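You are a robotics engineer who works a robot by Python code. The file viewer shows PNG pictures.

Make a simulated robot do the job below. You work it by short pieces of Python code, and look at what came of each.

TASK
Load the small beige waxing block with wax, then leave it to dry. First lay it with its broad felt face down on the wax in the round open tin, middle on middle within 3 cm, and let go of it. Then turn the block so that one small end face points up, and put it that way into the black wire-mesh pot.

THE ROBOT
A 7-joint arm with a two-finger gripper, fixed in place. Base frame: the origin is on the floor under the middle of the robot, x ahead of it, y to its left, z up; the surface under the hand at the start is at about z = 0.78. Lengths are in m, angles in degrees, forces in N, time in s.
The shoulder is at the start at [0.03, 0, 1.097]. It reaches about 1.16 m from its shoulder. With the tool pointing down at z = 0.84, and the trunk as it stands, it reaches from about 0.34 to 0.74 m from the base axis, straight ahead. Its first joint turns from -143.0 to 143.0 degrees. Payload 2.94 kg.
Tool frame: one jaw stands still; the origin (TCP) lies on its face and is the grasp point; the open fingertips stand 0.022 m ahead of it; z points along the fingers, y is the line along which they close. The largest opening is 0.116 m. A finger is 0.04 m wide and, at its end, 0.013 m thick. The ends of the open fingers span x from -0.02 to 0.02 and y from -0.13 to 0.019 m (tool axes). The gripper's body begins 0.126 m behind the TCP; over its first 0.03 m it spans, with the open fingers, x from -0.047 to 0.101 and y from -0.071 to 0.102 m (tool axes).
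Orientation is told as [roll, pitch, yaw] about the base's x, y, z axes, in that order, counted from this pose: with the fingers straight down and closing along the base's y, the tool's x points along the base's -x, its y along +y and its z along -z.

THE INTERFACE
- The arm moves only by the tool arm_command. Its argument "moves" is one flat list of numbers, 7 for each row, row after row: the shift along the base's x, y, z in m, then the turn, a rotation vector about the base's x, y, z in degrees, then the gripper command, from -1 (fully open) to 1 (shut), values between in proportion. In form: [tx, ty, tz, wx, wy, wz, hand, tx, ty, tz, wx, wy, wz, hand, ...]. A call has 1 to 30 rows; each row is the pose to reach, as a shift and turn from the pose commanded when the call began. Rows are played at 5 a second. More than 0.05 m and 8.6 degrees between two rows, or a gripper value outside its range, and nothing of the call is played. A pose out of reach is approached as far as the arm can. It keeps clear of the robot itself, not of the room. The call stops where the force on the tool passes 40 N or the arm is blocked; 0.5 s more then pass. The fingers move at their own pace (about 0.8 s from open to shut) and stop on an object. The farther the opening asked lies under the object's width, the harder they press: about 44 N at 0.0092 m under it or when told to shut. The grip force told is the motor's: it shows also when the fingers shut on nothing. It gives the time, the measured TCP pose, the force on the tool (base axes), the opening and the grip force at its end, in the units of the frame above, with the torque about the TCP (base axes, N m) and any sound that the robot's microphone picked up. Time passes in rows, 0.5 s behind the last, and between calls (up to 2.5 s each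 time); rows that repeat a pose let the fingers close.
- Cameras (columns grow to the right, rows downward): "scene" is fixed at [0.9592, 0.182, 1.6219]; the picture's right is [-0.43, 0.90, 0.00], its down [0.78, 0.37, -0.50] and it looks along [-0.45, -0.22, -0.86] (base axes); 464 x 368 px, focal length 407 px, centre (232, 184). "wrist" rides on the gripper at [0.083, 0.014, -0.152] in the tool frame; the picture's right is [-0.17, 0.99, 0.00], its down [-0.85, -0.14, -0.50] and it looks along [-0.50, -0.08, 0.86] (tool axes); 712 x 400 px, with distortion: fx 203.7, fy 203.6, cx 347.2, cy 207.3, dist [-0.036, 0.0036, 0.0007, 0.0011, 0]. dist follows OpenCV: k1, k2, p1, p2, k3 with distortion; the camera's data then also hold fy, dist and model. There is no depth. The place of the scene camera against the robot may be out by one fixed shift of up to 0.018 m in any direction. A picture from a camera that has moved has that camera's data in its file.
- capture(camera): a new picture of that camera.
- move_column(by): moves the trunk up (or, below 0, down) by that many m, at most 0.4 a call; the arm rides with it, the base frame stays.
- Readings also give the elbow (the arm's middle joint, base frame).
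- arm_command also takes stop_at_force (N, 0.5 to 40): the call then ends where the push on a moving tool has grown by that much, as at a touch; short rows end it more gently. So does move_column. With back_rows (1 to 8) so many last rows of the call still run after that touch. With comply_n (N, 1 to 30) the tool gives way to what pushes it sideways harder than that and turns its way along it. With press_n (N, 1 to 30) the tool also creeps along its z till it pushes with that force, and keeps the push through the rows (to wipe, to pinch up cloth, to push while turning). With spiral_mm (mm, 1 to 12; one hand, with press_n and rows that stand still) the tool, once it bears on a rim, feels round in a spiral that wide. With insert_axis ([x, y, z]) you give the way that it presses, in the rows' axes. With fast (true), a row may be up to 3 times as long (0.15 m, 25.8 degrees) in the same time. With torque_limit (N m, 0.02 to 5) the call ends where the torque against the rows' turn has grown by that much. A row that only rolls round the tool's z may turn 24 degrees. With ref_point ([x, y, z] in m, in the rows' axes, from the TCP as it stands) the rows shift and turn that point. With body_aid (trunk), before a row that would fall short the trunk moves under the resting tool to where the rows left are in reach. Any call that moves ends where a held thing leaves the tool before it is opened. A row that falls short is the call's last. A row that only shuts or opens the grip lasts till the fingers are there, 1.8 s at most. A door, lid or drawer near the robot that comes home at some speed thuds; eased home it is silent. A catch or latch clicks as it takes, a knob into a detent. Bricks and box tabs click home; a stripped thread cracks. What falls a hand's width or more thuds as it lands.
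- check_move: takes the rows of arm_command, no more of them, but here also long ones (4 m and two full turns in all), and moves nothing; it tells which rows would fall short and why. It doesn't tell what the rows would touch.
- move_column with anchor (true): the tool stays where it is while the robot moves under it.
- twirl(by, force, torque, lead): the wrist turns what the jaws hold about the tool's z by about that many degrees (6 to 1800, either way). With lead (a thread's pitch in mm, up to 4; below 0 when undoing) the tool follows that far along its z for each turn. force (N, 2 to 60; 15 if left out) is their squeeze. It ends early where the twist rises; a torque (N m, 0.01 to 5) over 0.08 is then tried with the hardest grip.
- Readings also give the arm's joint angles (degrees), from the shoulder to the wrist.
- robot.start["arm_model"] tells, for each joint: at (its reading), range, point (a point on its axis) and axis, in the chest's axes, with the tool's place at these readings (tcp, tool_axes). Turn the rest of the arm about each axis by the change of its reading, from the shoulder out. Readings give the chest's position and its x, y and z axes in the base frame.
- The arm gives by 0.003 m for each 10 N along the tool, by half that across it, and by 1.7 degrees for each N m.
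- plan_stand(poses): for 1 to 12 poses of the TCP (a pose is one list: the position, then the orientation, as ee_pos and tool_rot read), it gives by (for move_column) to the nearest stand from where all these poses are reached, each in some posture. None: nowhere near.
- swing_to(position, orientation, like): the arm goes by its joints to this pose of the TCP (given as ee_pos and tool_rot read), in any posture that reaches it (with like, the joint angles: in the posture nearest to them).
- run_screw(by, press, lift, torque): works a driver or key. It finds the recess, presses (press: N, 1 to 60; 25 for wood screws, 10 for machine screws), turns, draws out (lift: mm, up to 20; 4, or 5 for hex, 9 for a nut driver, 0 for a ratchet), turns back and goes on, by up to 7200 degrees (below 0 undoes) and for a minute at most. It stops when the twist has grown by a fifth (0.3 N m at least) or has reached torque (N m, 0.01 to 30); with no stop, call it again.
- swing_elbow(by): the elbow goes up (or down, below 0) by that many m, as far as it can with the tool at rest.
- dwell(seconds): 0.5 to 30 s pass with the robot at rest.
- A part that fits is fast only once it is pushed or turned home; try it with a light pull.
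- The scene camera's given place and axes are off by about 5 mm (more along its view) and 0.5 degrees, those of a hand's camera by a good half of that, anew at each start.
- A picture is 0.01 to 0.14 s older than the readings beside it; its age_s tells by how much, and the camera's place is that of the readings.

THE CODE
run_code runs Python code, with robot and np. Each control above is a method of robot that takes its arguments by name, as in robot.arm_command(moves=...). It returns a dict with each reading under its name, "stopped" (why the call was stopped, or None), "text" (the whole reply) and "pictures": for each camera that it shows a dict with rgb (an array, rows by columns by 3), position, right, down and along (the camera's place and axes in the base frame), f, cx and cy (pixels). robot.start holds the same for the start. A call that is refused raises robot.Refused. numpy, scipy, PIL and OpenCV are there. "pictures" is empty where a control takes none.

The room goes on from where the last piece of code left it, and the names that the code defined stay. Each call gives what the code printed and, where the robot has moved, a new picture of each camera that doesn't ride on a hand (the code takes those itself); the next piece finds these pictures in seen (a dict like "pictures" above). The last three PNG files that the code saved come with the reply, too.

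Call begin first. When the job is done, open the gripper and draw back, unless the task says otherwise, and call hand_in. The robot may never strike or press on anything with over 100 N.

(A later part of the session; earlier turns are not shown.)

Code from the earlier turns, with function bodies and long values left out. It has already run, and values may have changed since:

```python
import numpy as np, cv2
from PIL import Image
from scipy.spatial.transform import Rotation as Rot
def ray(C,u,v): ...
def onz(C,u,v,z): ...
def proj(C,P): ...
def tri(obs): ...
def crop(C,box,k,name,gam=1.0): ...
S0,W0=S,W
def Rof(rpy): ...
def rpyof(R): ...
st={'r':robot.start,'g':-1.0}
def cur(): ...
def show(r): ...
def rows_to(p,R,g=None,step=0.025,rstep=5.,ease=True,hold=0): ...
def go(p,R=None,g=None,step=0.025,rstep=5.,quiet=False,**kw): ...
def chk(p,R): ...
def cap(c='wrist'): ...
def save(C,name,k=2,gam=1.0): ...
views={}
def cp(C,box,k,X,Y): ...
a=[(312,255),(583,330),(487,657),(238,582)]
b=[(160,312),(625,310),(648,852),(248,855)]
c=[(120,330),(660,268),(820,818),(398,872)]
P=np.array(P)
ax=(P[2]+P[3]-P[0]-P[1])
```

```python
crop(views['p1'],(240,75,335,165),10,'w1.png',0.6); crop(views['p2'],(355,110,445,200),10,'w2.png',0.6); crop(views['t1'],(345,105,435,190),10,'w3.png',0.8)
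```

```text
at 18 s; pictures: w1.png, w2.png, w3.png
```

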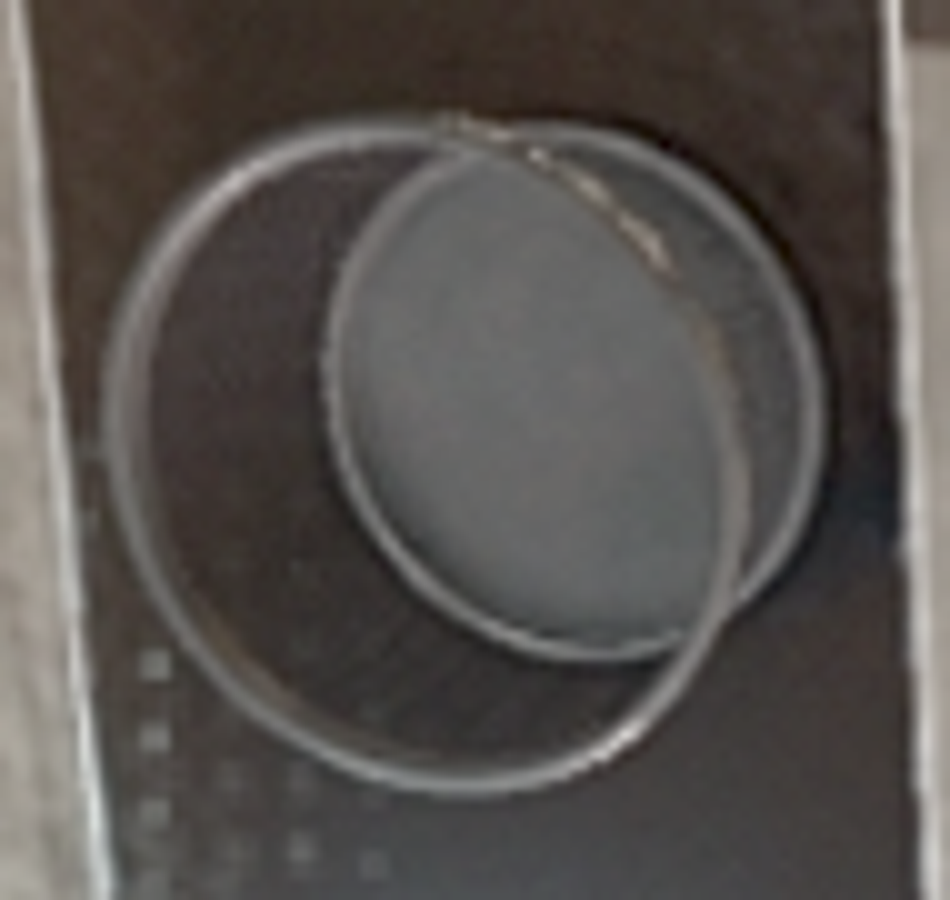

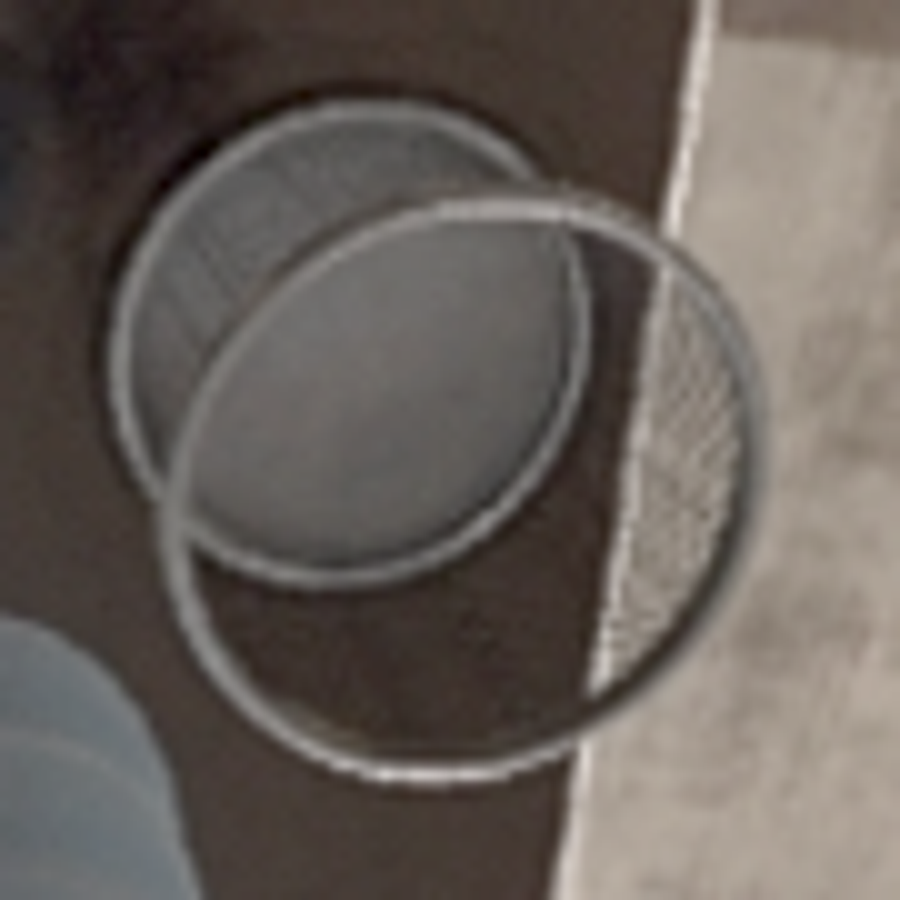

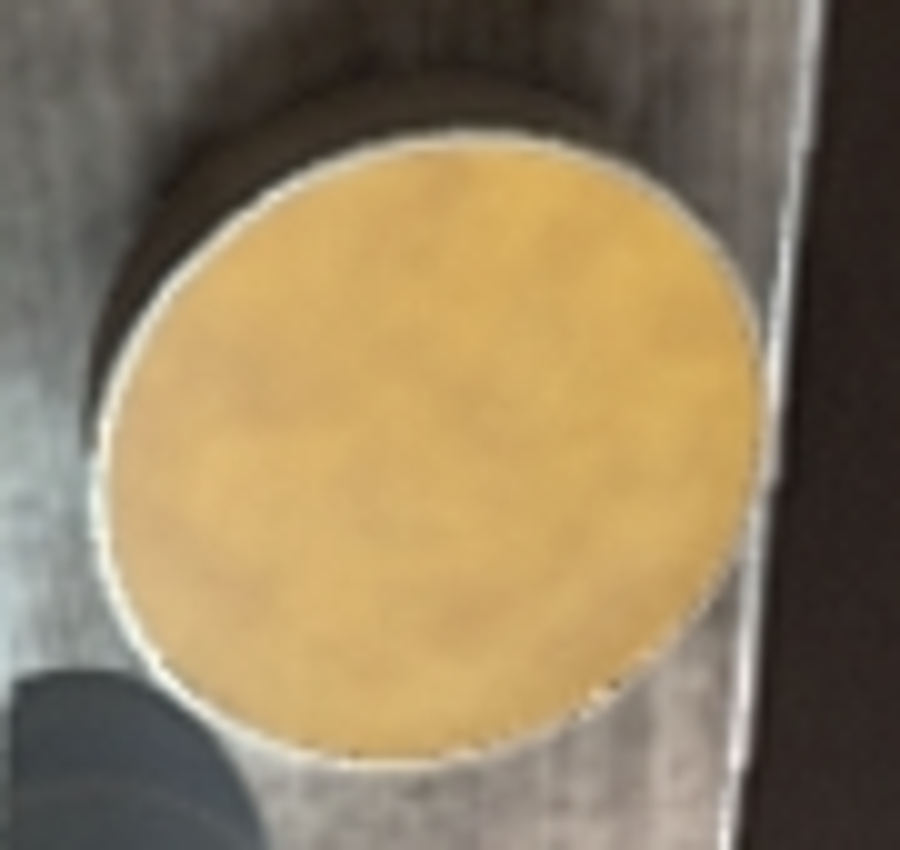

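```python
from scipy.optimize import least_squares
def fitc(obs,x0):
    def f(x): return [np.linalg.norm(onz(C,u,v,x[2])[:2]-x[:2])-x[3] for C,u,v in obs]
    r=least_squares(f,x0); return r.x,np.abs(r.fun).max()
o=[cp(views['p1'],(240,75),10,*q) for q in [(380,130),(230,180),(118,410),(165,610),(300,742),(470,785),(625,738),(738,520),(705,330),(590,190)]]
o+=[cp(views['p2'],(355,110),10,*q) for q in [(500,205),(320,260),(172,520),(230,700),(430,775),(640,680),(757,450),(690,275)]]
pot_top,e=fitc(o,[0.46,0.25,0.88,0.045]);print('pot rim',pot_top,e)
o=[cp(views['p1'],(240,75),10,*q) for q in [(560,130),(400,190),(330,380),(400,565),(590,653),(780,555),(815,410),(740,215)]]
o+=[cp(views['p2'],(355,110),10,*q) for q in [(370,108),(200,180),(118,370),(210,545),(330,580),(490,515),(583,330),(500,150)]]
pot_bot,e=fitc(o,[0.46,0.25,0.8,0.045]);print('pot base',pot_bot,e)
o=[cp(views['t1'],(345,105),10,*q) for q in [(480,135),(260,203),(97,490),(170,685),(380,768),(600,697),(765,420),(680,205)]]
o+=[(views['t2'],q[0]/2-.5,q[1]/2-.5) for q in [(585,267),(520,325),(600,398),(667,340),(540,375),(645,290)]]
o+=[(views['b1'],q[0]/2-.5,q[1]/2-.5) for q in [(1045,96),(930,215),(975,266),(1096,145)]]
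tin,e=fitc(o,[0.75,0.08,0.8,0.05]);print('tin',tin,e)
for n,q1,q2 in [('bc1',(473,30),(697,105)),('bc2',(655,24),(870,103))]:
    print(n,tri([(views['p1'],q1[0]/2-.5,q1[1]/2-.5),(views['p2'],q2[0]/2-.5,q2[1]/2-.5)]))
print('table corner',tri([(views['p2'],114/2-.5,158/2-.5),(W0,362/2-.5,93/2-.5)]))
# gripper shape at several openings
ims=[]
for g in (0.0,1.0):
    r=robot.arm_command(moves=[0,0,0,0,0,0,g]*3); st['r']=r; print(g,r['gripper_width'])
    w=cap(); s=cap('scene'); views['g%d'%g]=(w,s)
    ims.append(np.hstack([cv2.resize(w['rgb'][120:400,120:450],None,fx=2,fy=2),cv2.resize(s['rgb'][40:180,260:440],None,fx=4,fy=4,interpolation=cv2.INTER_CUBIC)]))
st['g']=1.0
Image.fromarray(np.vstack(ims)).save('g.png')
```

```text
pot rim [0.4621 0.2421 0.8693 0.0406] 0.0017434606065165129
pot base [0.4613 0.242  0.7828 0.0408] 0.0013368464204418853
tin [0.7521 0.0781 0.8037 0.0503] 0.0026199031624201397
bc1 (array([0.3345, 0.1561, 0.7765]), [0.0005, 0.0005])
bc2 (array([0.3193, 0.2846, 0.7708]), [0.0012, 0.0012])
table corner (array([ 0.4035, -0.3186,  0.7732]), [0.0004, 0.0004])
0.0 0.0581
1.0 0.0
at 21 s; pictures: scene, g.png
```

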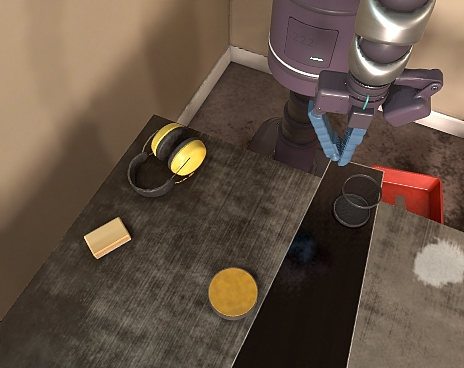

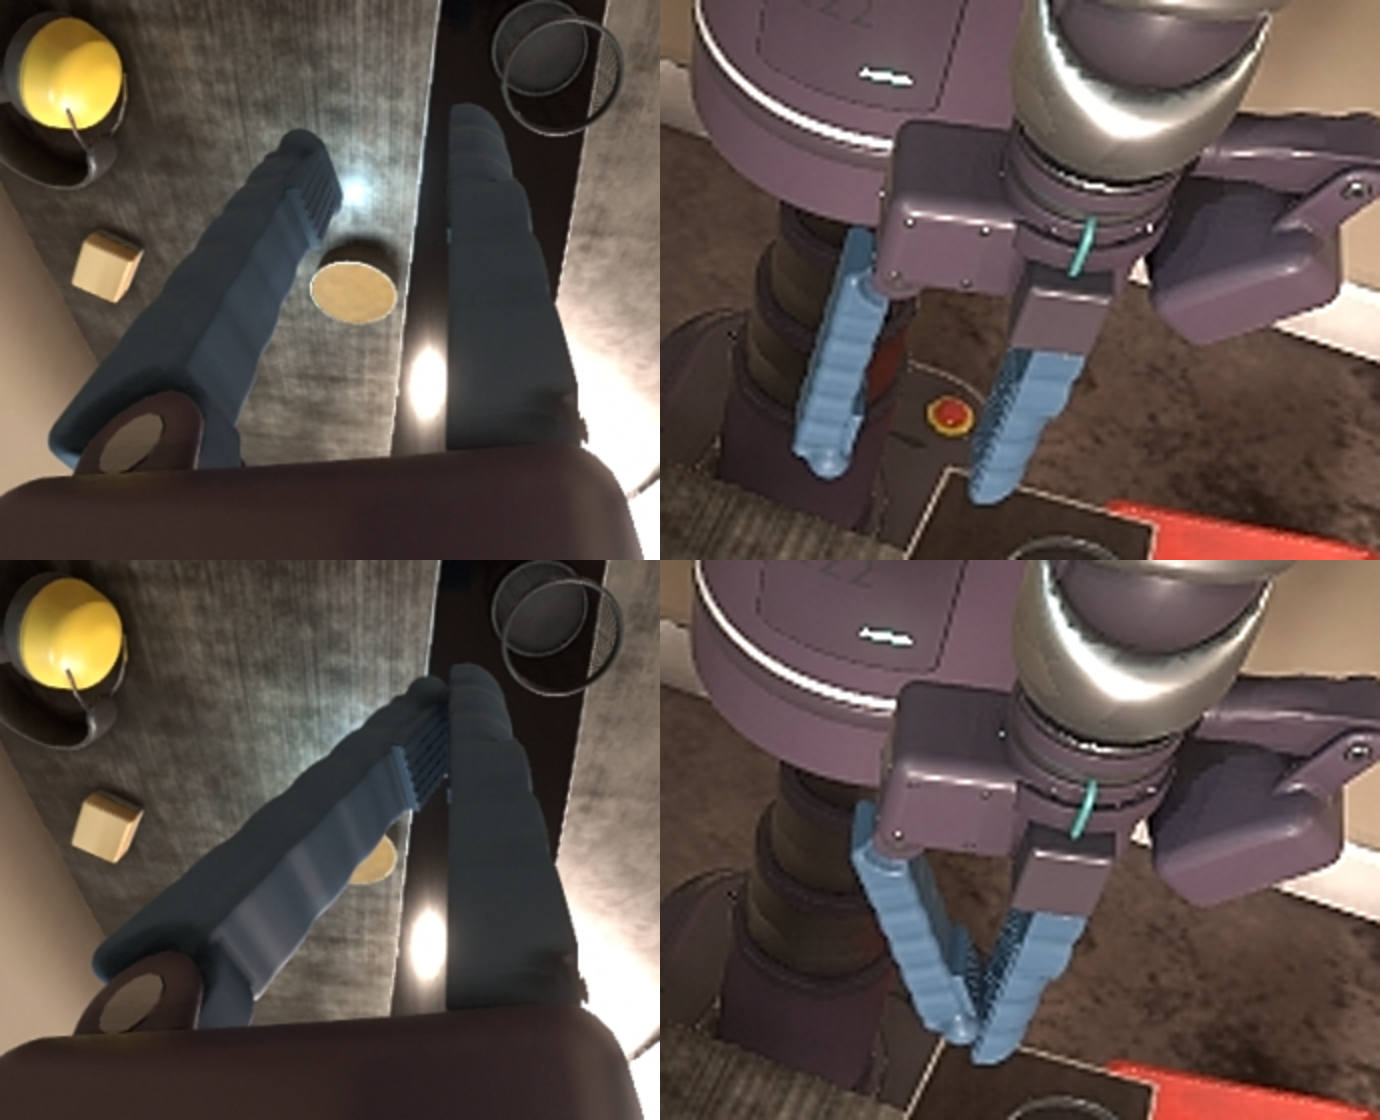

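```python
Sx=np.array(S0['along']); 
pv=np.array(S0['position'])+0.36*Sx; print(pv)
def Rzy(z,y):
    z=np.array(z,float);z/=np.linalg.norm(z); y=np.array(y,float); y-=z*(y@z); y/=np.linalg.norm(y); return np.stack([np.cross(y,z),y,z],1)
Rv=Rzy(S0['down'],S0['right']); print(Rv,rpyof(Rv))
print(chk(pv,Rv))
Rv2=Rzy(S0['down'],-Sx); print(rpyof(Rv2)); print(chk(pv,Rv2))
Rv3=Rzy(S0['down'],Sx); print(rpyof(Rv3)); print(chk(pv,Rv3))
```

```text
[0.7961 0.1037 1.3106]
[[-0.453  -0.4327  0.7795]
 [-0.2174  0.9016  0.3741]
 [-0.8646  0.     -0.5025]] [  0.0044 -59.8358  25.6323]
every row is in reach
[ 59.8358   0.0002 -64.3627]
every row is in reach
[-59.8358  -0.0002 115.6373]
every row is in reach
at 21 s; pictures: scene
```

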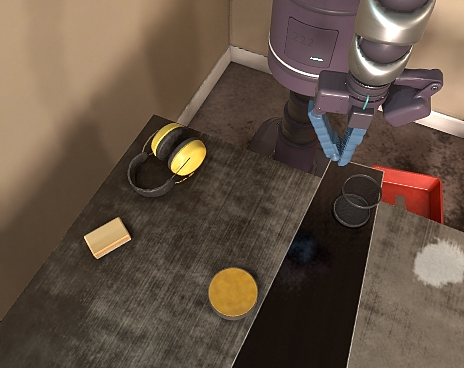

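```python
def gcmd(w): return float(np.clip(1-2*w/0.1161,-1,1))
def grip(w=None,g=None,n=2):
    if g is None: g=gcmd(w)
    st['g']=g; r=robot.arm_command(moves=[0,0,0,0,0,0,g]*n); st['r']=r; return r
go([0.6,0.12,1.1],Rof([0,-15,20]),quiet=True,step=0.035,rstep=6)
go(pv+0.04*np.array(S0['down'])+0.02*np.array(S0['right']),Rv,step=0.035,rstep=6)
ims=[]
for wd in (0.116,0.053,0.030):
    r=grip(wd); s=cap('scene'); views['side%d'%(wd*1000)]=(s,cap(),cur())
    ims.append(cv2.resize(s['rgb'][60:290,90:310],None,fx=3,fy=3,interpolation=cv2.INTER_CUBIC))
Image.fromarray(np.hstack(ims)).save('g.png')
```

```text
{'time_s': 26.3, 'ee_pos': [0.8172, 0.1372, 1.2891], 'tool_rot': [-0.2, -59.7, 26.0], 'ft_force': [-0.1, 0.3, 0.1], 'ft_torque': [0.01, -0.02, 0.03], 'gripper_width': 0.0, 'gripper_force': 31.8, 'joint angles': [-29.4, 10.1, 23.1, 17.1, -6.1, 6.4, -38.9], 'elbow': [0.3679, -0.0322, 1.5079], 'trunk travel left (down, up)': [-0.275, 0.215], 'stopped': None}
   > joints allow a turn about the tool's z of: [250.0, -140.0]
at 30 s; pictures: scene, g.png
```

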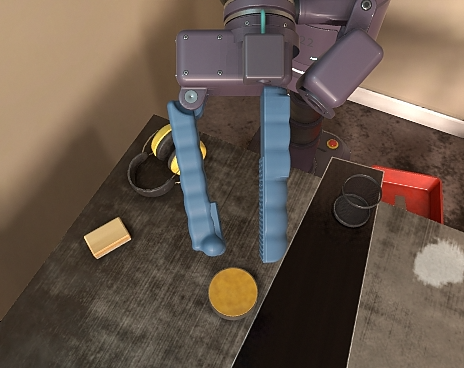

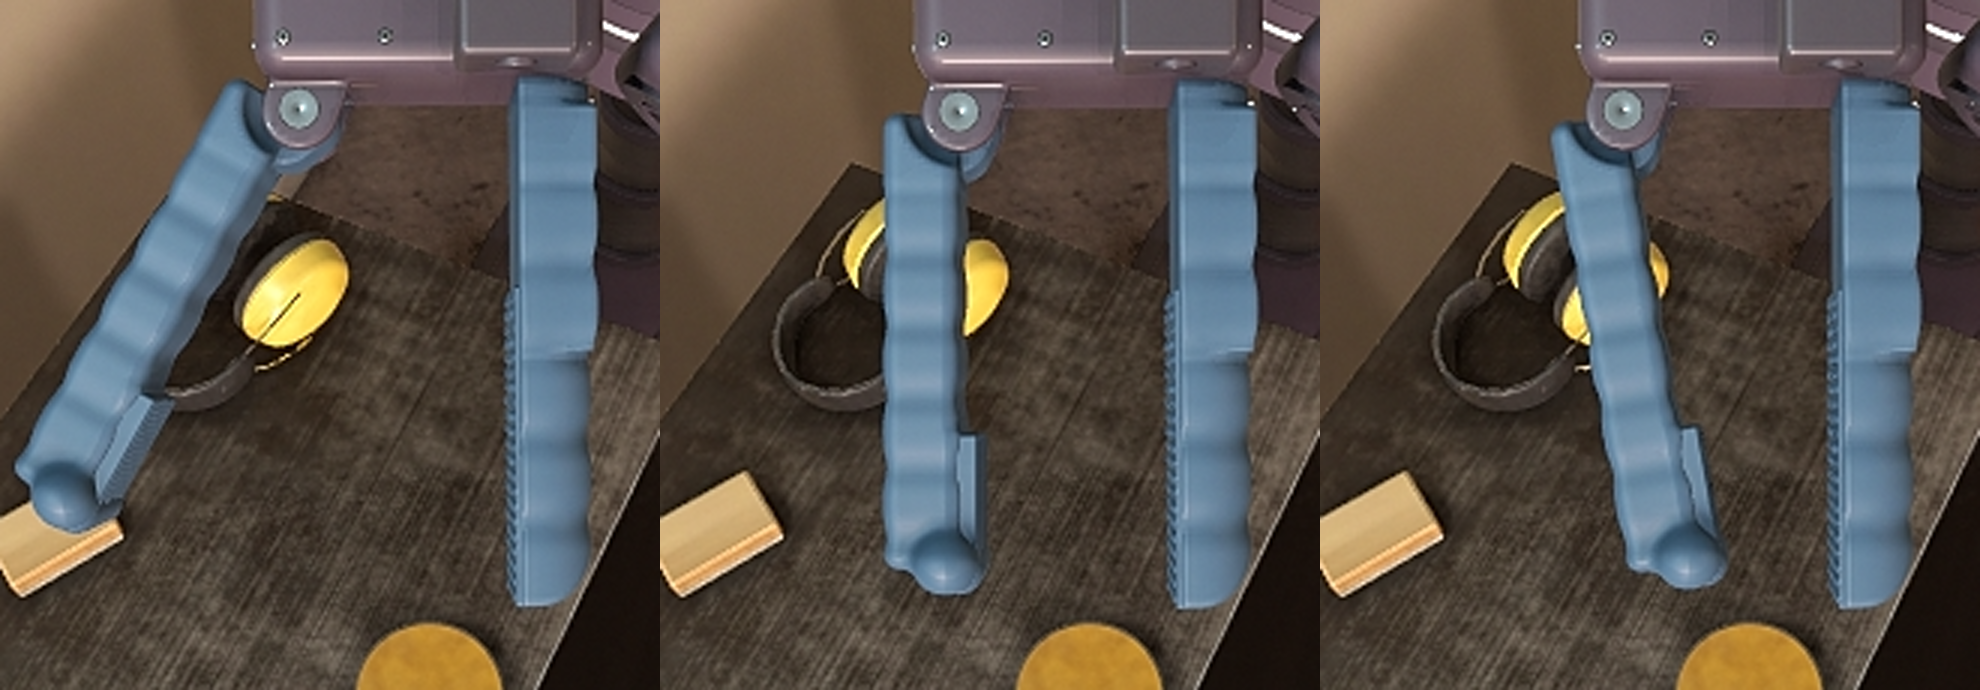

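```python
grip(0.116)
pp=pv+0.04*np.array(S0['down'])
go(pp,Rv3,step=0.035,rstep=8)
s1=cap('scene'); views['back1']=(s1,cur())
Rv4=Rot.from_rotvec(np.array(S0['down'])*np.radians(0)).as_matrix()@Rzy(S0['down'],0.8*np.array(S0['right'])-0.6*Sx)
go(pp,Rv,step=0.035,rstep=8,quiet=True)
grip(0.053)
go(pp,Rv4,step=0.035,rstep=8,quiet=True)
s2=cap('scene'); views['back2']=(s2,cur())
Image.fromarray(np.hstack([cv2.resize(s['rgb'][60:310,130:320],None,fx=4,fy=4,interpolation=cv2.INTER_CUBIC) for s in (s1,s2)])).save('g.png')
```

```text
{'time_s': 35.4, 'ee_pos': [0.8279, 0.1182, 1.2899], 'tool_rot': [-59.6, -0.3, 115.5], 'ft_force': [-0.1, -1.1, 0.1], 'ft_torque': [0.01, 0.0, -0.01], 'gripper_width': 0.1159, 'gripper_force': 0.0, 'joint angles': [-40.1, 9.8, 29.7, 13.3, -16.5, 9.2, -127.9], 'elbow': [0.3722, -0.0365, 1.4867], 'trunk travel left (down, up)': [-0.275, 0.215], 'stopped': None}
   > joints allow a turn about the tool's z of: [340.0, -40.0]
at 42 s; pictures: scene, g.png
```

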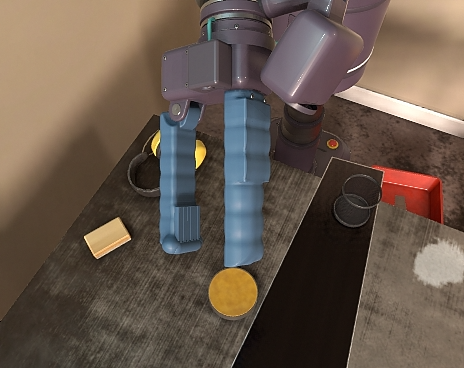

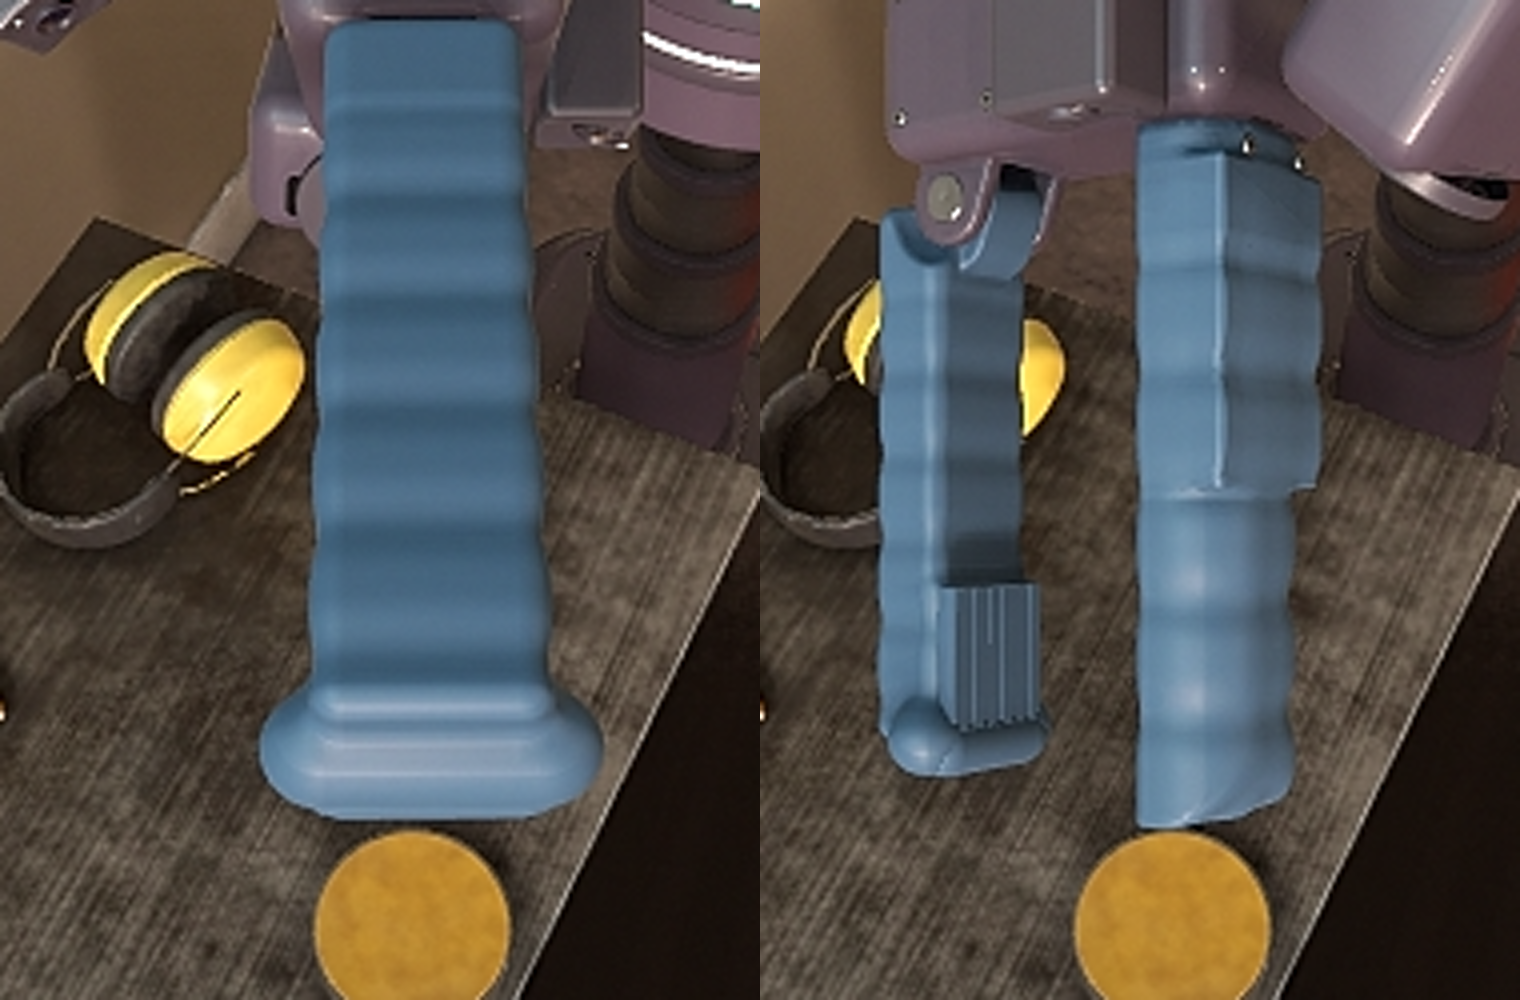

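```python
grip(0.09)
go([0.72,0.0,1.12],Rof([0,-30,-5]),step=0.035,rstep=7,quiet=True)
bc=np.array([0.7532,-0.2172,0.808]); byaw=-30.
def axes(yaw): 
    a=np.radians(yaw); return np.array([np.cos(a),np.sin(a),0]),np.array([-np.sin(a),np.cos(a),0])
a_,n_=axes(byaw)
Rg=Rof([0,-20,byaw])
pg=bc+n_*(0.0265+0.005)-a_*0.008; pg[2]=0.806
print(chk(pg,Rg))
go(pg+[0,0,0.06],Rg,step=0.03)
views['b3']=w=cap()
def boxpts(c,yaw,L=0.080,Wd=0.053,H=0.030):
    a,n=axes(yaw); return np.array([c+a*sx*L/2+n*sy*Wd/2-np.array([0,0,H*k]) for k in (0,1) for sx,sy in ((-1,-1),(-1,1),(1,1),(1,-1))])
def draw(C,pts,box,k,name,edges=None,gam=1.0):
    im=C['rgb'][box[1]:box[3],box[0]:box[2]]
    im=(255*(im/255.)**gam).astype(np.uint8)
    im=cv2.resize(im,None,fx=k,fy=k,interpolation=cv2.INTER_CUBIC)
    q=((proj(C,pts)+0.5-np.array(box[:2]))*k).astype(int)
    for p in q: cv2.circle(im,tuple(int(x) for x in p),3,(255,0,0),-1)
    if edges:
        for i,j in edges: cv2.line(im,tuple(int(x) for x in q[i]),tuple(int(x) for x in q[j]),(0,255,0),1)
    Image.fromarray(im).save(name)
BE=[(0,1),(1,2),(2,3),(3,0),(4,5),(5,6),(6,7),(7,4),(0,4),(1,5),(2,6),(3,7)]
draw(w,boxpts(bc,byaw),(240,100,380,240),7,'w1.png',BE)
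```

```text
every row is in reach
{'time_s': 49.8, 'ee_pos': [0.7629, -0.1868, 0.8643], 'tool_rot': [0.3, -19.9, -30.3], 'ft_force': [1.1, 0.2, 0.2], 'ft_torque': [-0.03, 0.02, 0.03], 'gripper_width': 0.0903, 'gripper_force': 0.0, 'joint angles': [19.1, 25.9, -5.7, 11.8, -8.3, 12.2, 28.5], 'elbow': [0.4964, -0.102, 1.2984], 'trunk travel left (down, up)': [-0.282, 0.208], 'stopped': None}
   > joints allow a turn about the tool's z of: [170.0, -210.0]
at 50 s; pictures: scene, w1.png
```

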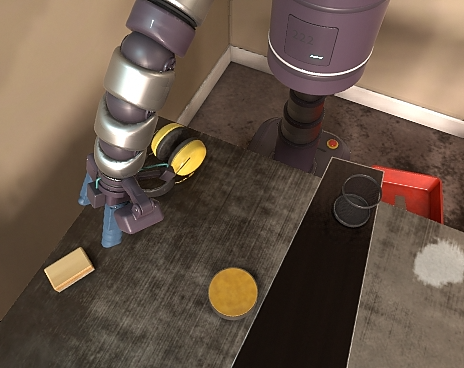

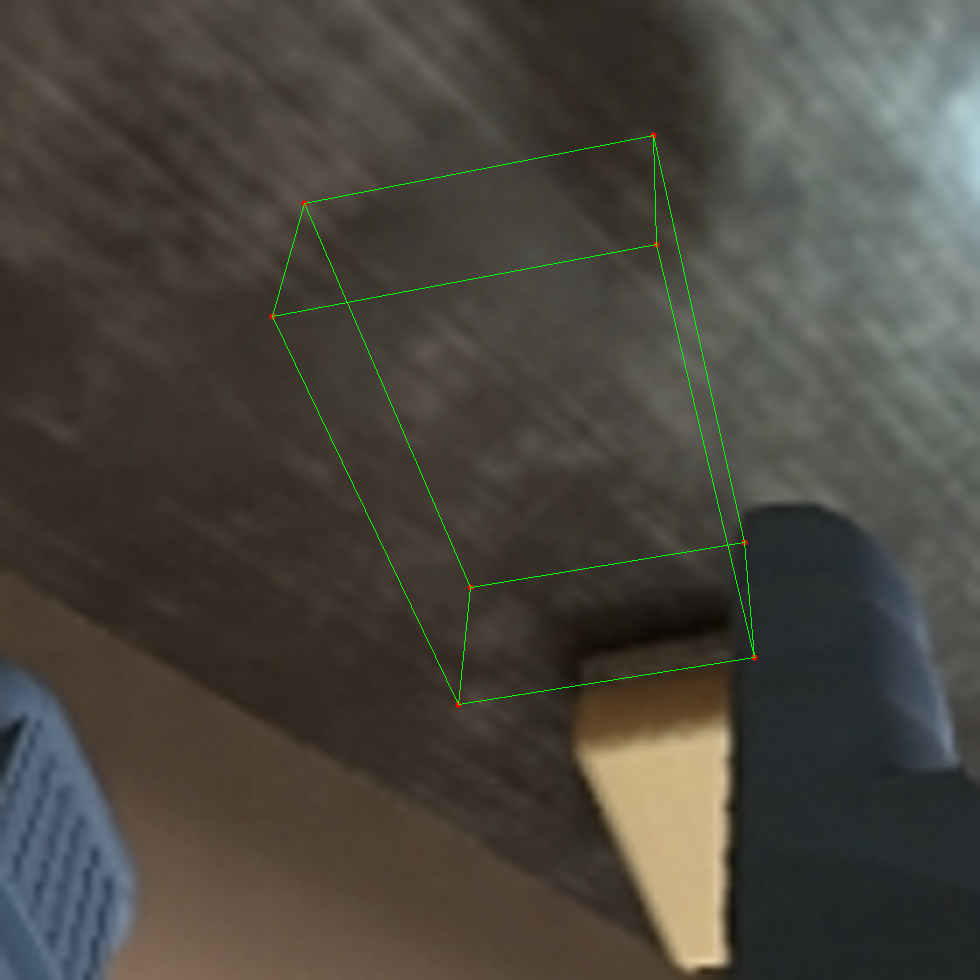

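```python
sA=cap('scene'); r=robot.dwell(seconds=3); st['r']=r; show(r); sB=cap('scene')
print(np.abs(sA['rgb'][230:310,30:110].astype(int)-sB['rgb'][230:310,30:110]).mean())
go([0.76,-0.10,0.93],Rof([0,-25,-25]),quiet=True)
views['b4']=cap(); sC=cap('scene')
save(views['b4'],'w1.png'); crop(sC,(30,230,110,310),12,'s.png')
```

```text
{'time_s': 52.8, 'ee_pos': [0.7626, -0.1868, 0.864], 'tool_rot': [0.3, -19.9, -30.3], 'ft_force': [0.0, 0.5, 0.6], 'ft_torque': [0.04, 0.01, -0.03], 'gripper_width': 0.0903, 'gripper_force': 0.0, 'joint angles': [19.1, 25.9, -5.7, 11.8, -8.3, 12.2, 28.5], 'elbow': [0.4964, -0.102, 1.2984], 'trunk travel left (down, up)': [-0.282, 0.208], 'stopped': None}
   > mean force: [-0.1, 0.04, 0.07]
0.8618229166666667
at 55 s; pictures: scene, w1.png, s.png
```

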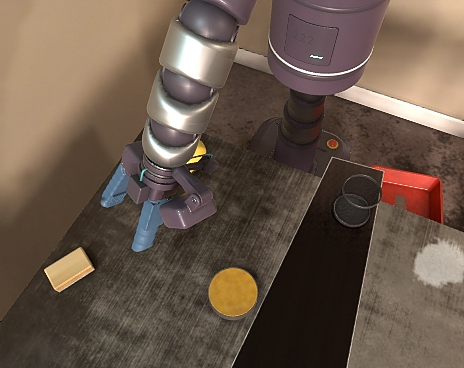

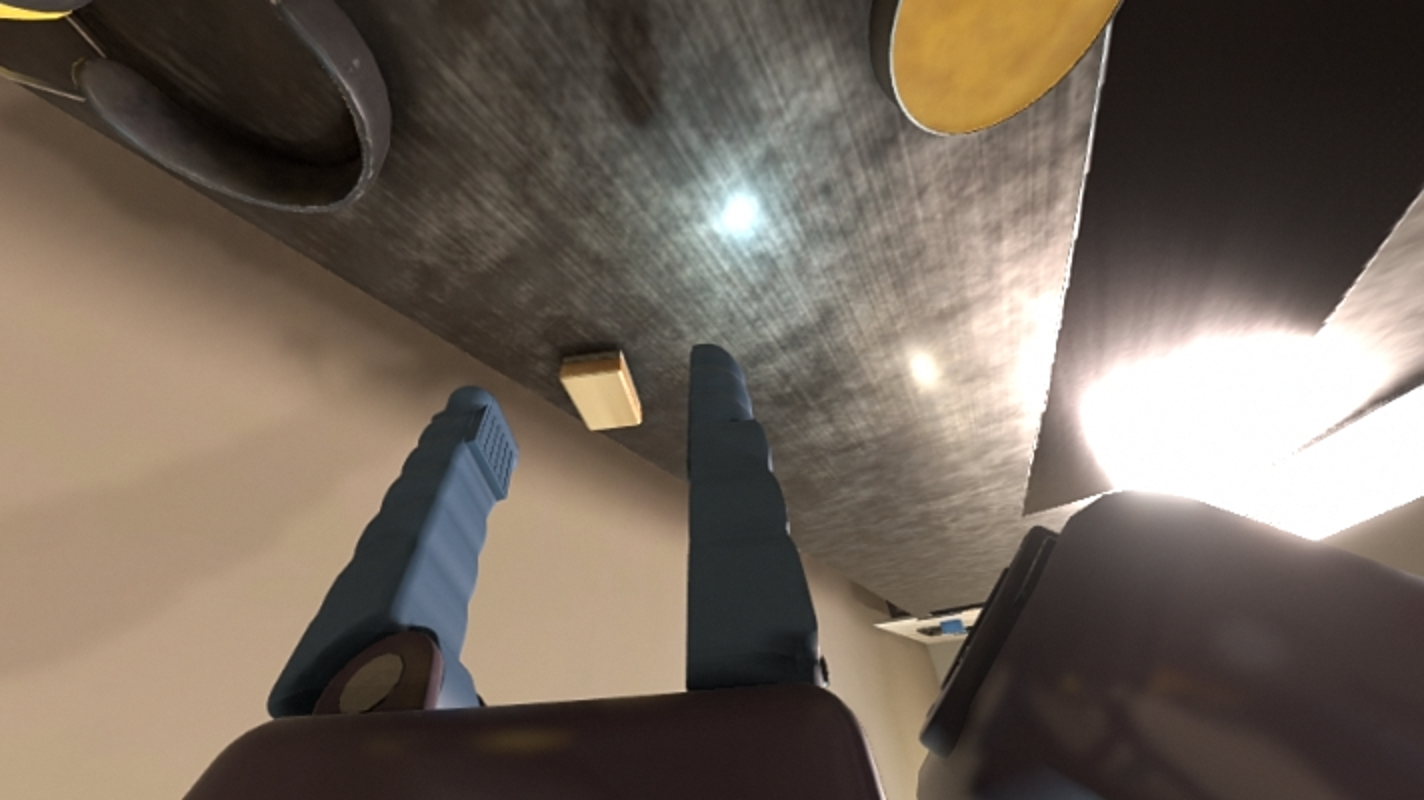

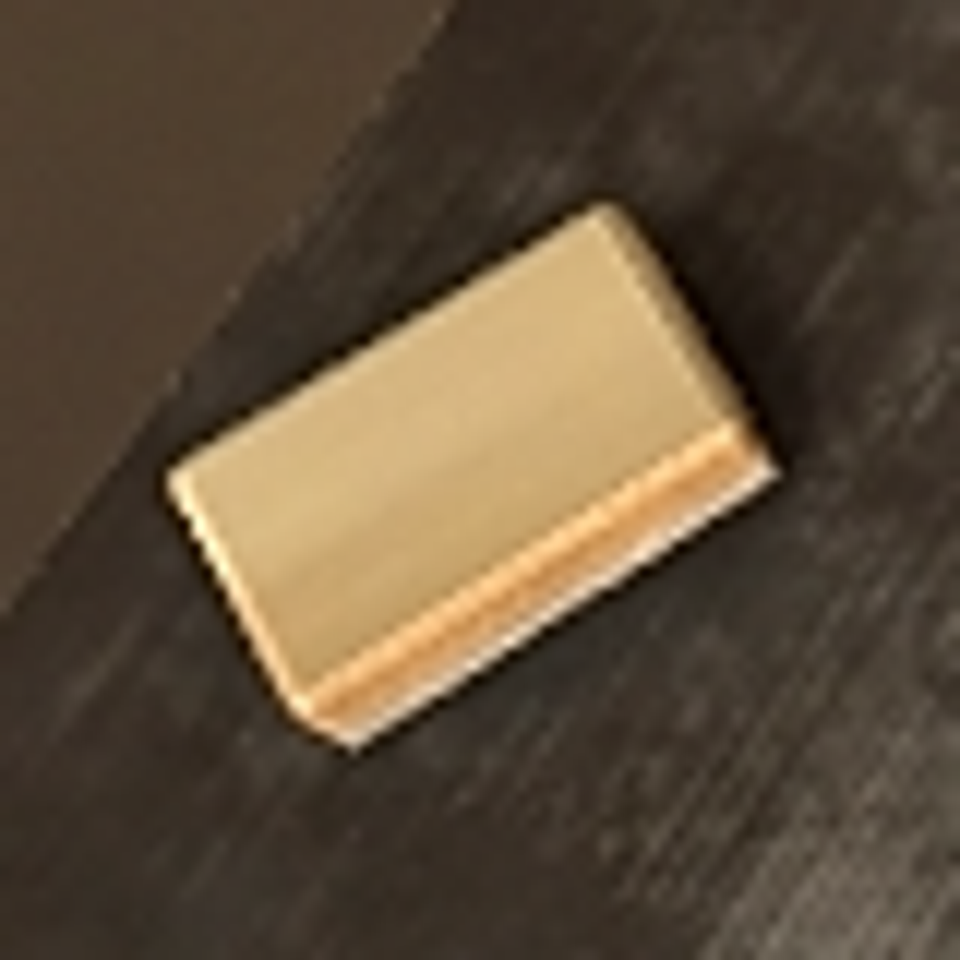

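```python
old=[onz(*cp(S0,(70,200),12,*q),0.795) for q in [(585,205),(712,415),(292,665),(168,440)]]
new=[onz(*cp(sC,(30,230),12,*q),0.795) for q in [(607,203),(742,425),(300,712),(168,482)]]
old=np.array(old);new=np.array(new);print(old.mean(0),new.mean(0),new.mean(0)-old.mean(0))
def yw(P): a=P[2]+P[3]-P[0]-P[1]; return np.degrees(np.arctan2(a[1],a[0]))
print(yw(old),yw(new))
Pw=np.array([onz(views['b4'],q[0]/2-.5,q[1]/2-.5,0.808) for q in [(560,377),(619,369),(640,424),(592,430)]]);print(Pw,Pw.mean(0),yw(Pw))
bc=bc+new.mean(0)-old.mean(0); print(bc)
a_,n_=axes(byaw)
for pit in (-25,-30,-35,-40,-45,-50):
    pg=bc+n_*0.03-a_*0.012; pg[2]=0.80
    print(pit,chk(pg,Rof([0,pit,byaw]))[:170], robot.plan_stand(poses=[list(map(float,pg))+[0,pit,byaw]])['text'])
```

```text
[ 0.7621 -0.2181  0.795 ] [ 0.8577 -0.25    0.795 ] [ 0.0956 -0.0319  0.    ]
-29.71655794250251 -26.856360287825606
[[ 0.8003 -0.2522  0.808 ]
 [ 0.8229 -0.2073  0.808 ]
 [ 0.8954 -0.2457  0.808 ]
 [ 0.8736 -0.2892  0.808 ]] [ 0.848  -0.2486  0.808 ] -27.313821696551717
[ 0.8488 -0.2491  0.808 ]
-25 would fall short: row 1 (row 1: joint 2 at its end (1 is at the shoulder); short by 0.016 m and 0.0 degrees; the last pose is in reach with the trunk moved by -0.1 m; wit by: -0.1
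-30 every row is in reach by: 0.0
-35 every row is in reach by: 0.0
-40 every row is in reach by: 0.0
-45 every row is in reach by: 0.0
-50 every row is in reach by: 0.0
at 55 s; pictures: scene
```

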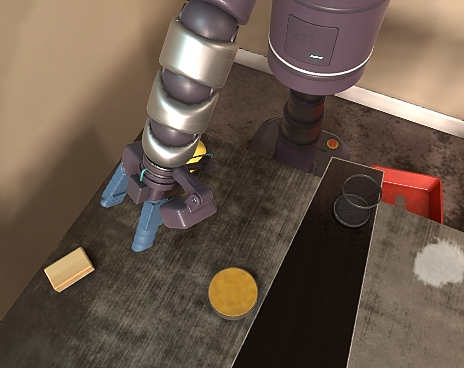

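```python
r=robot.move_column(by=-0.06,anchor=True); st['r']=r; show(r)
bc=np.array([0.8484,-0.2488,0.808]); byaw=-27.2; a_,n_=axes(byaw)
Rg=Rof([0,-30,byaw])
pg=bc+n_*(0.0265+0.006)-a_*0.010; pg[2]=0.806
print(chk(pg-[0,0,0.012],Rg))
go(pg+[0,0,0.05]-a_*0.01+n_*0.005,Rg,step=0.02)
views['b5']=w=cap()
draw(w,boxpts(bc,byaw),(240,100,380,240),7,'w1.png',BE); save(w,'w2.png')
```

```text
{'time_s': 57.2, 'ee_pos': [0.76, -0.101, 0.9313], 'tool_rot': [-0.2, -25.0, -24.9], 'ft_force': [-0.5, 0.1, 1.0], 'ft_torque': [0.0, 0.02, 0.03], 'gripper_width': 0.0903, 'gripper_force': 0.1, 'joint angles': [16.3, 19.2, -10.6, 16.2, -1.5, 11.2, 30.0], 'elbow': [0.4616, -0.0243, 1.3484], 'trunk travel left (down, up)': [-0.222, 0.268], 'stopped': None}
every row is in reach
{'time_s': 60.2, 'ee_pos': [0.8485, -0.2056, 0.8554], 'tool_rot': [0.0, -29.9, -27.2], 'ft_force': [-0.1, -0.4, 0.3], 'ft_torque': [0.04, 0.04, 0.01], 'gripper_width': 0.0903, 'gripper_force': 0.0, 'joint angles': [22.5, 28.1, -8.2, 6.5, -13.2, 14.0, 29.0], 'elbow': [0.5082, -0.1079, 1.2224], 'trunk travel left (down, up)': [-0.222, 0.268], 'stopped': None}
   > joints allow a turn about the tool's z of: [160.0, -200.0]
at 60 s; pictures: scene, w1.png, w2.png
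```

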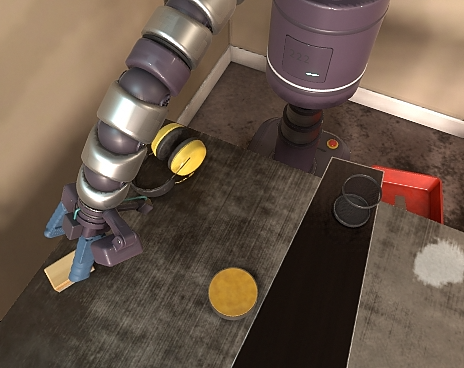

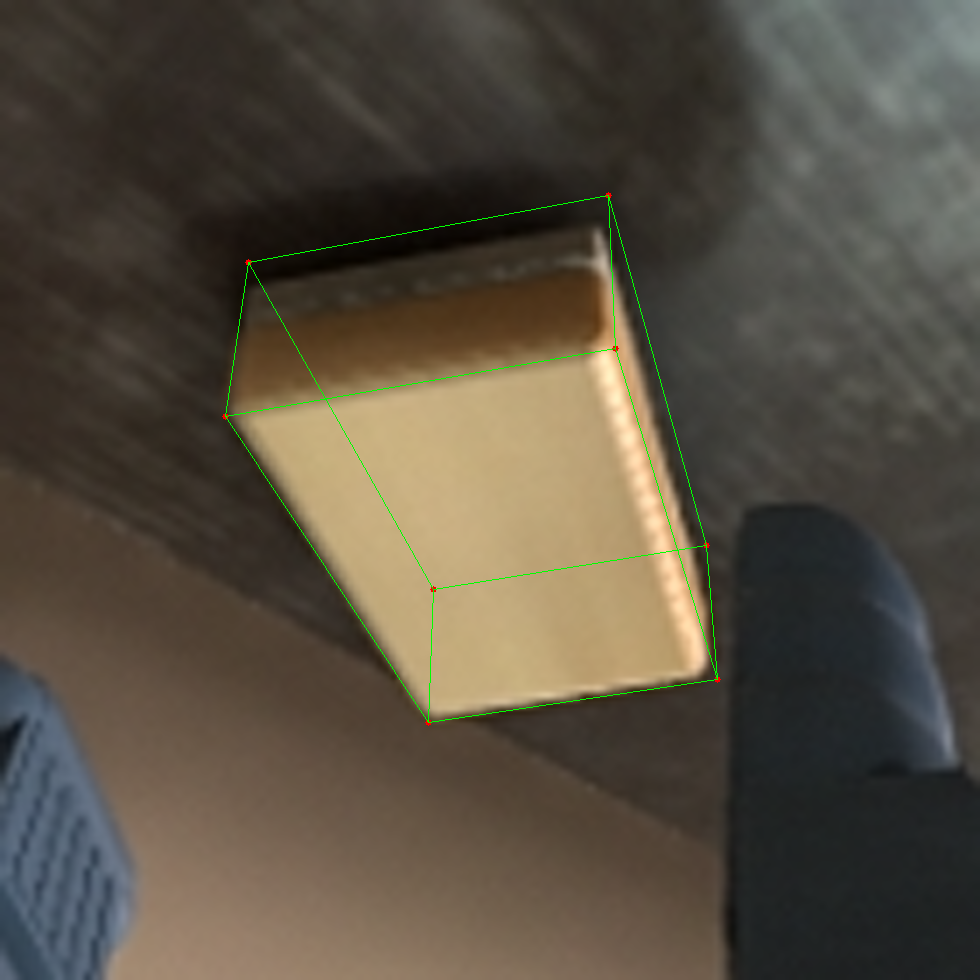

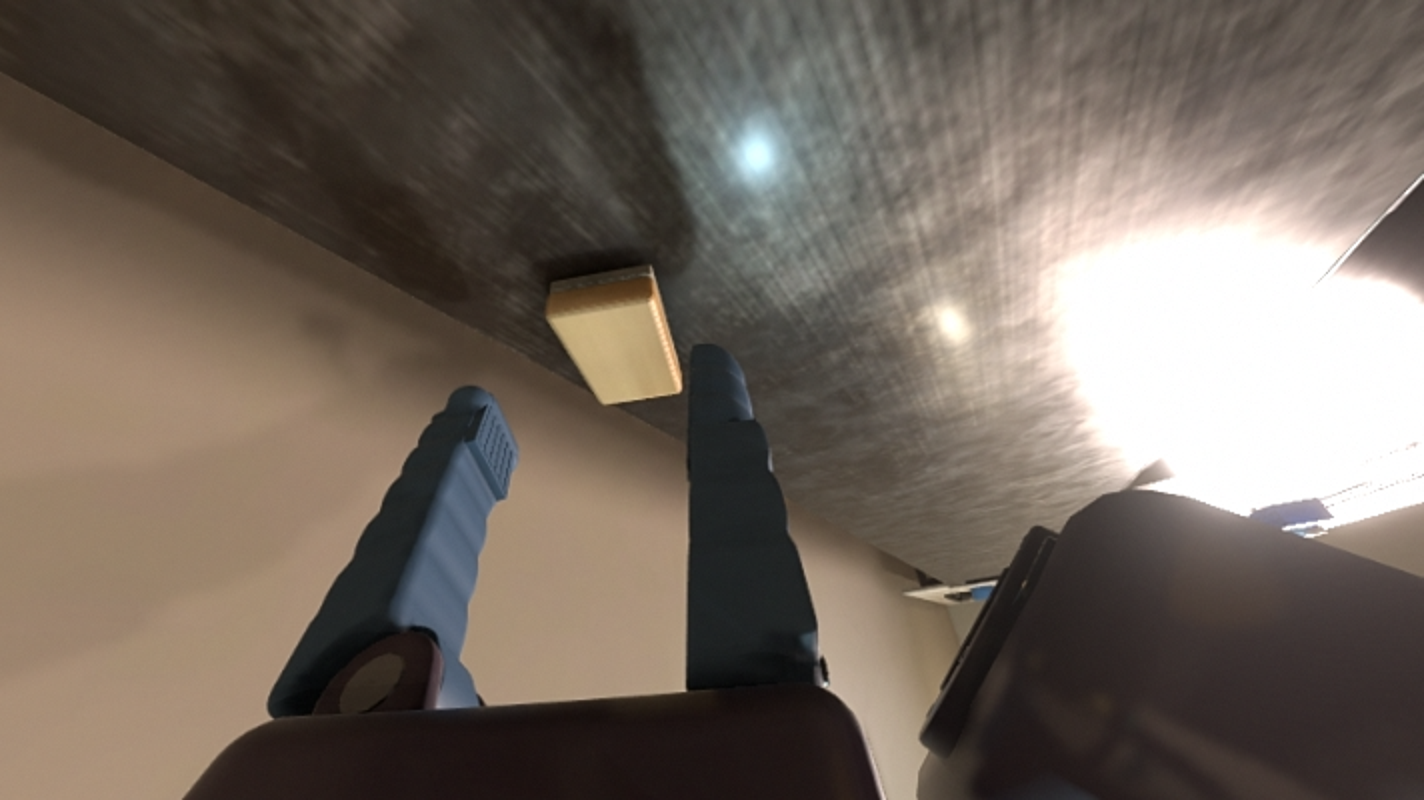

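```python
pg=bc+n_*(0.0255+0.005)-a_*0.008; 
go([pg[0],pg[1],0.826],Rg,step=0.012,quiet=True)
r=go([pg[0],pg[1],0.798],Rg,step=0.002,stop_at_force=3)
views['b6']=w=cap()
draw(w,boxpts(bc,byaw,0.078,0.051,0.025),(230,120,390,280),6,'w1.png',BE)
```

```text
{'time_s': 65.1, 'ee_pos': [0.8551, -0.2179, 0.808], 'tool_rot': [0.0, -30.4, -27.2], 'ft_force': [0.7, 0.2, -0.1], 'ft_torque': [-0.01, 0.03, 0.02], 'gripper_width': 0.0903, 'gripper_force': 0.0, 'joint angles': [22.2, 31.1, -7.2, 4.1, -15.4, 14.1, 28.0], 'elbow': [0.5135, -0.115, 1.1694], 'trunk travel left (down, up)': [-0.222, 0.268], 'stopped': "stopped in row 15: the force on the tool changed by as much as was asked; the commanded pose now lies on the row's line, as far along as the tool got"}
   > joints allow a turn about the tool's z of: [160.0, -200.0]
   > stopped in row 15: the force on the tool changed by as much as was asked; the commanded pose now lies on the row's line, as far along as the tool got
at 65 s; pictures: scene, w1.png
```

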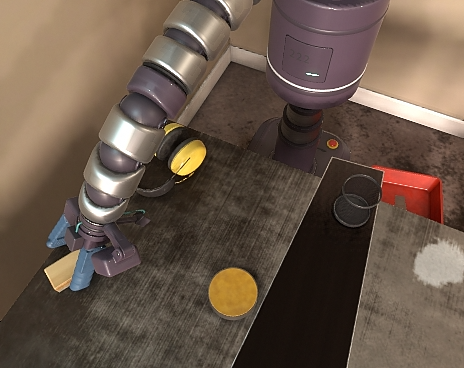

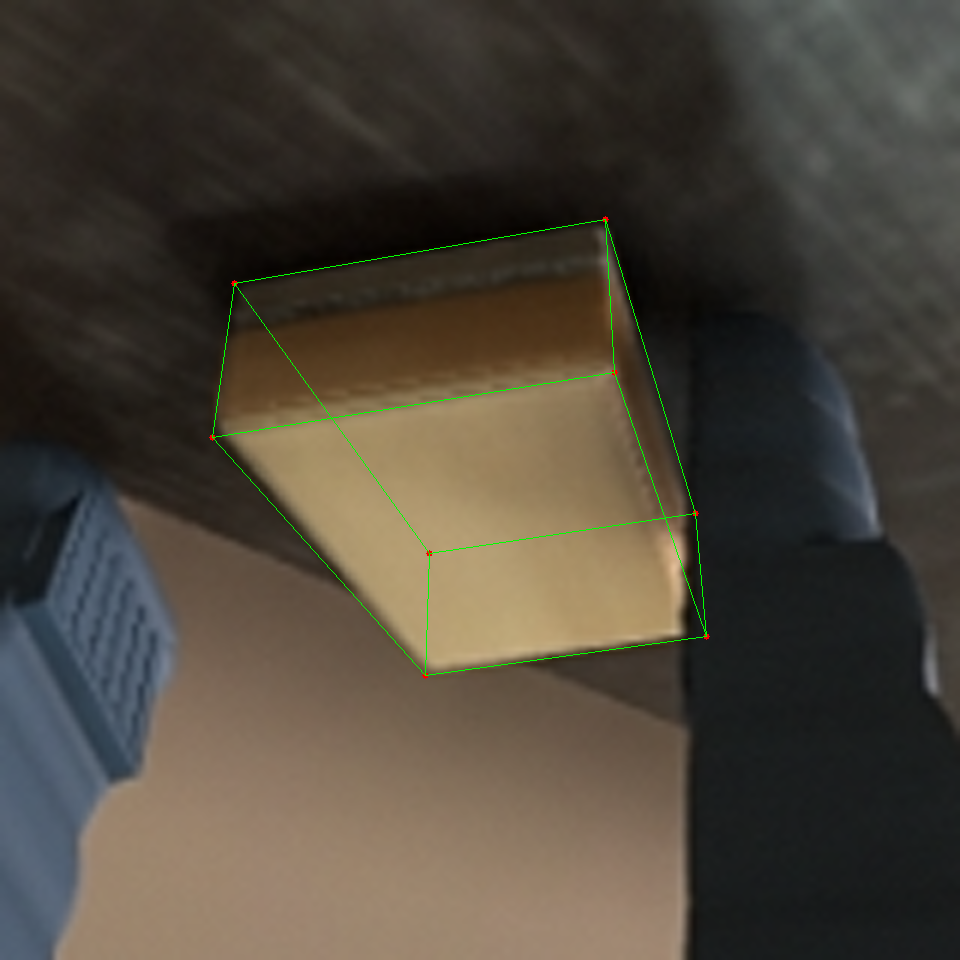

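```python
p,_=cur()
go(p+[0,0,0.002]-n_*0.004,Rg,step=0.003,quiet=True)
rows=[[0,0,0,0,0,0,gcmd(w)] for w in (0.08,0.07,0.062,0.056,0.051,0.047,0.044,0.044,0.044)]
r=robot.arm_command(moves=[float(x) for q in rows for x in q]); st['r']=r; st['g']=gcmd(0.044); show(r)
views['b7']=w=cap(); pgrasp1=cur()
draw(w,boxpts(bc,byaw,0.078,0.051,0.025),(230,120,390,280),6,'w1.png',BE)
```

```text
{'time_s': 69.3, 'ee_pos': [0.8535, -0.2214, 0.8098], 'tool_rot': [0.2, -29.6, -27.3], 'ft_force': [0.1, -0.3, -0.4], 'ft_torque': [0.0, 0.03, 0.02], 'gripper_width': 0.0533, 'gripper_force': 43.7, 'joint angles': [22.9, 31.2, -7.4, 3.7, -14.3, 14.7, 26.6], 'elbow': [0.5123, -0.1204, 1.1673], 'trunk travel left (down, up)': [-0.222, 0.268], 'stopped': None}
   > mean force: [0.16, 0.08, -0.14]
   > joints allow a turn about the tool's z of: [160.0, -200.0]
at 69 s; pictures: scene, w1.png
```

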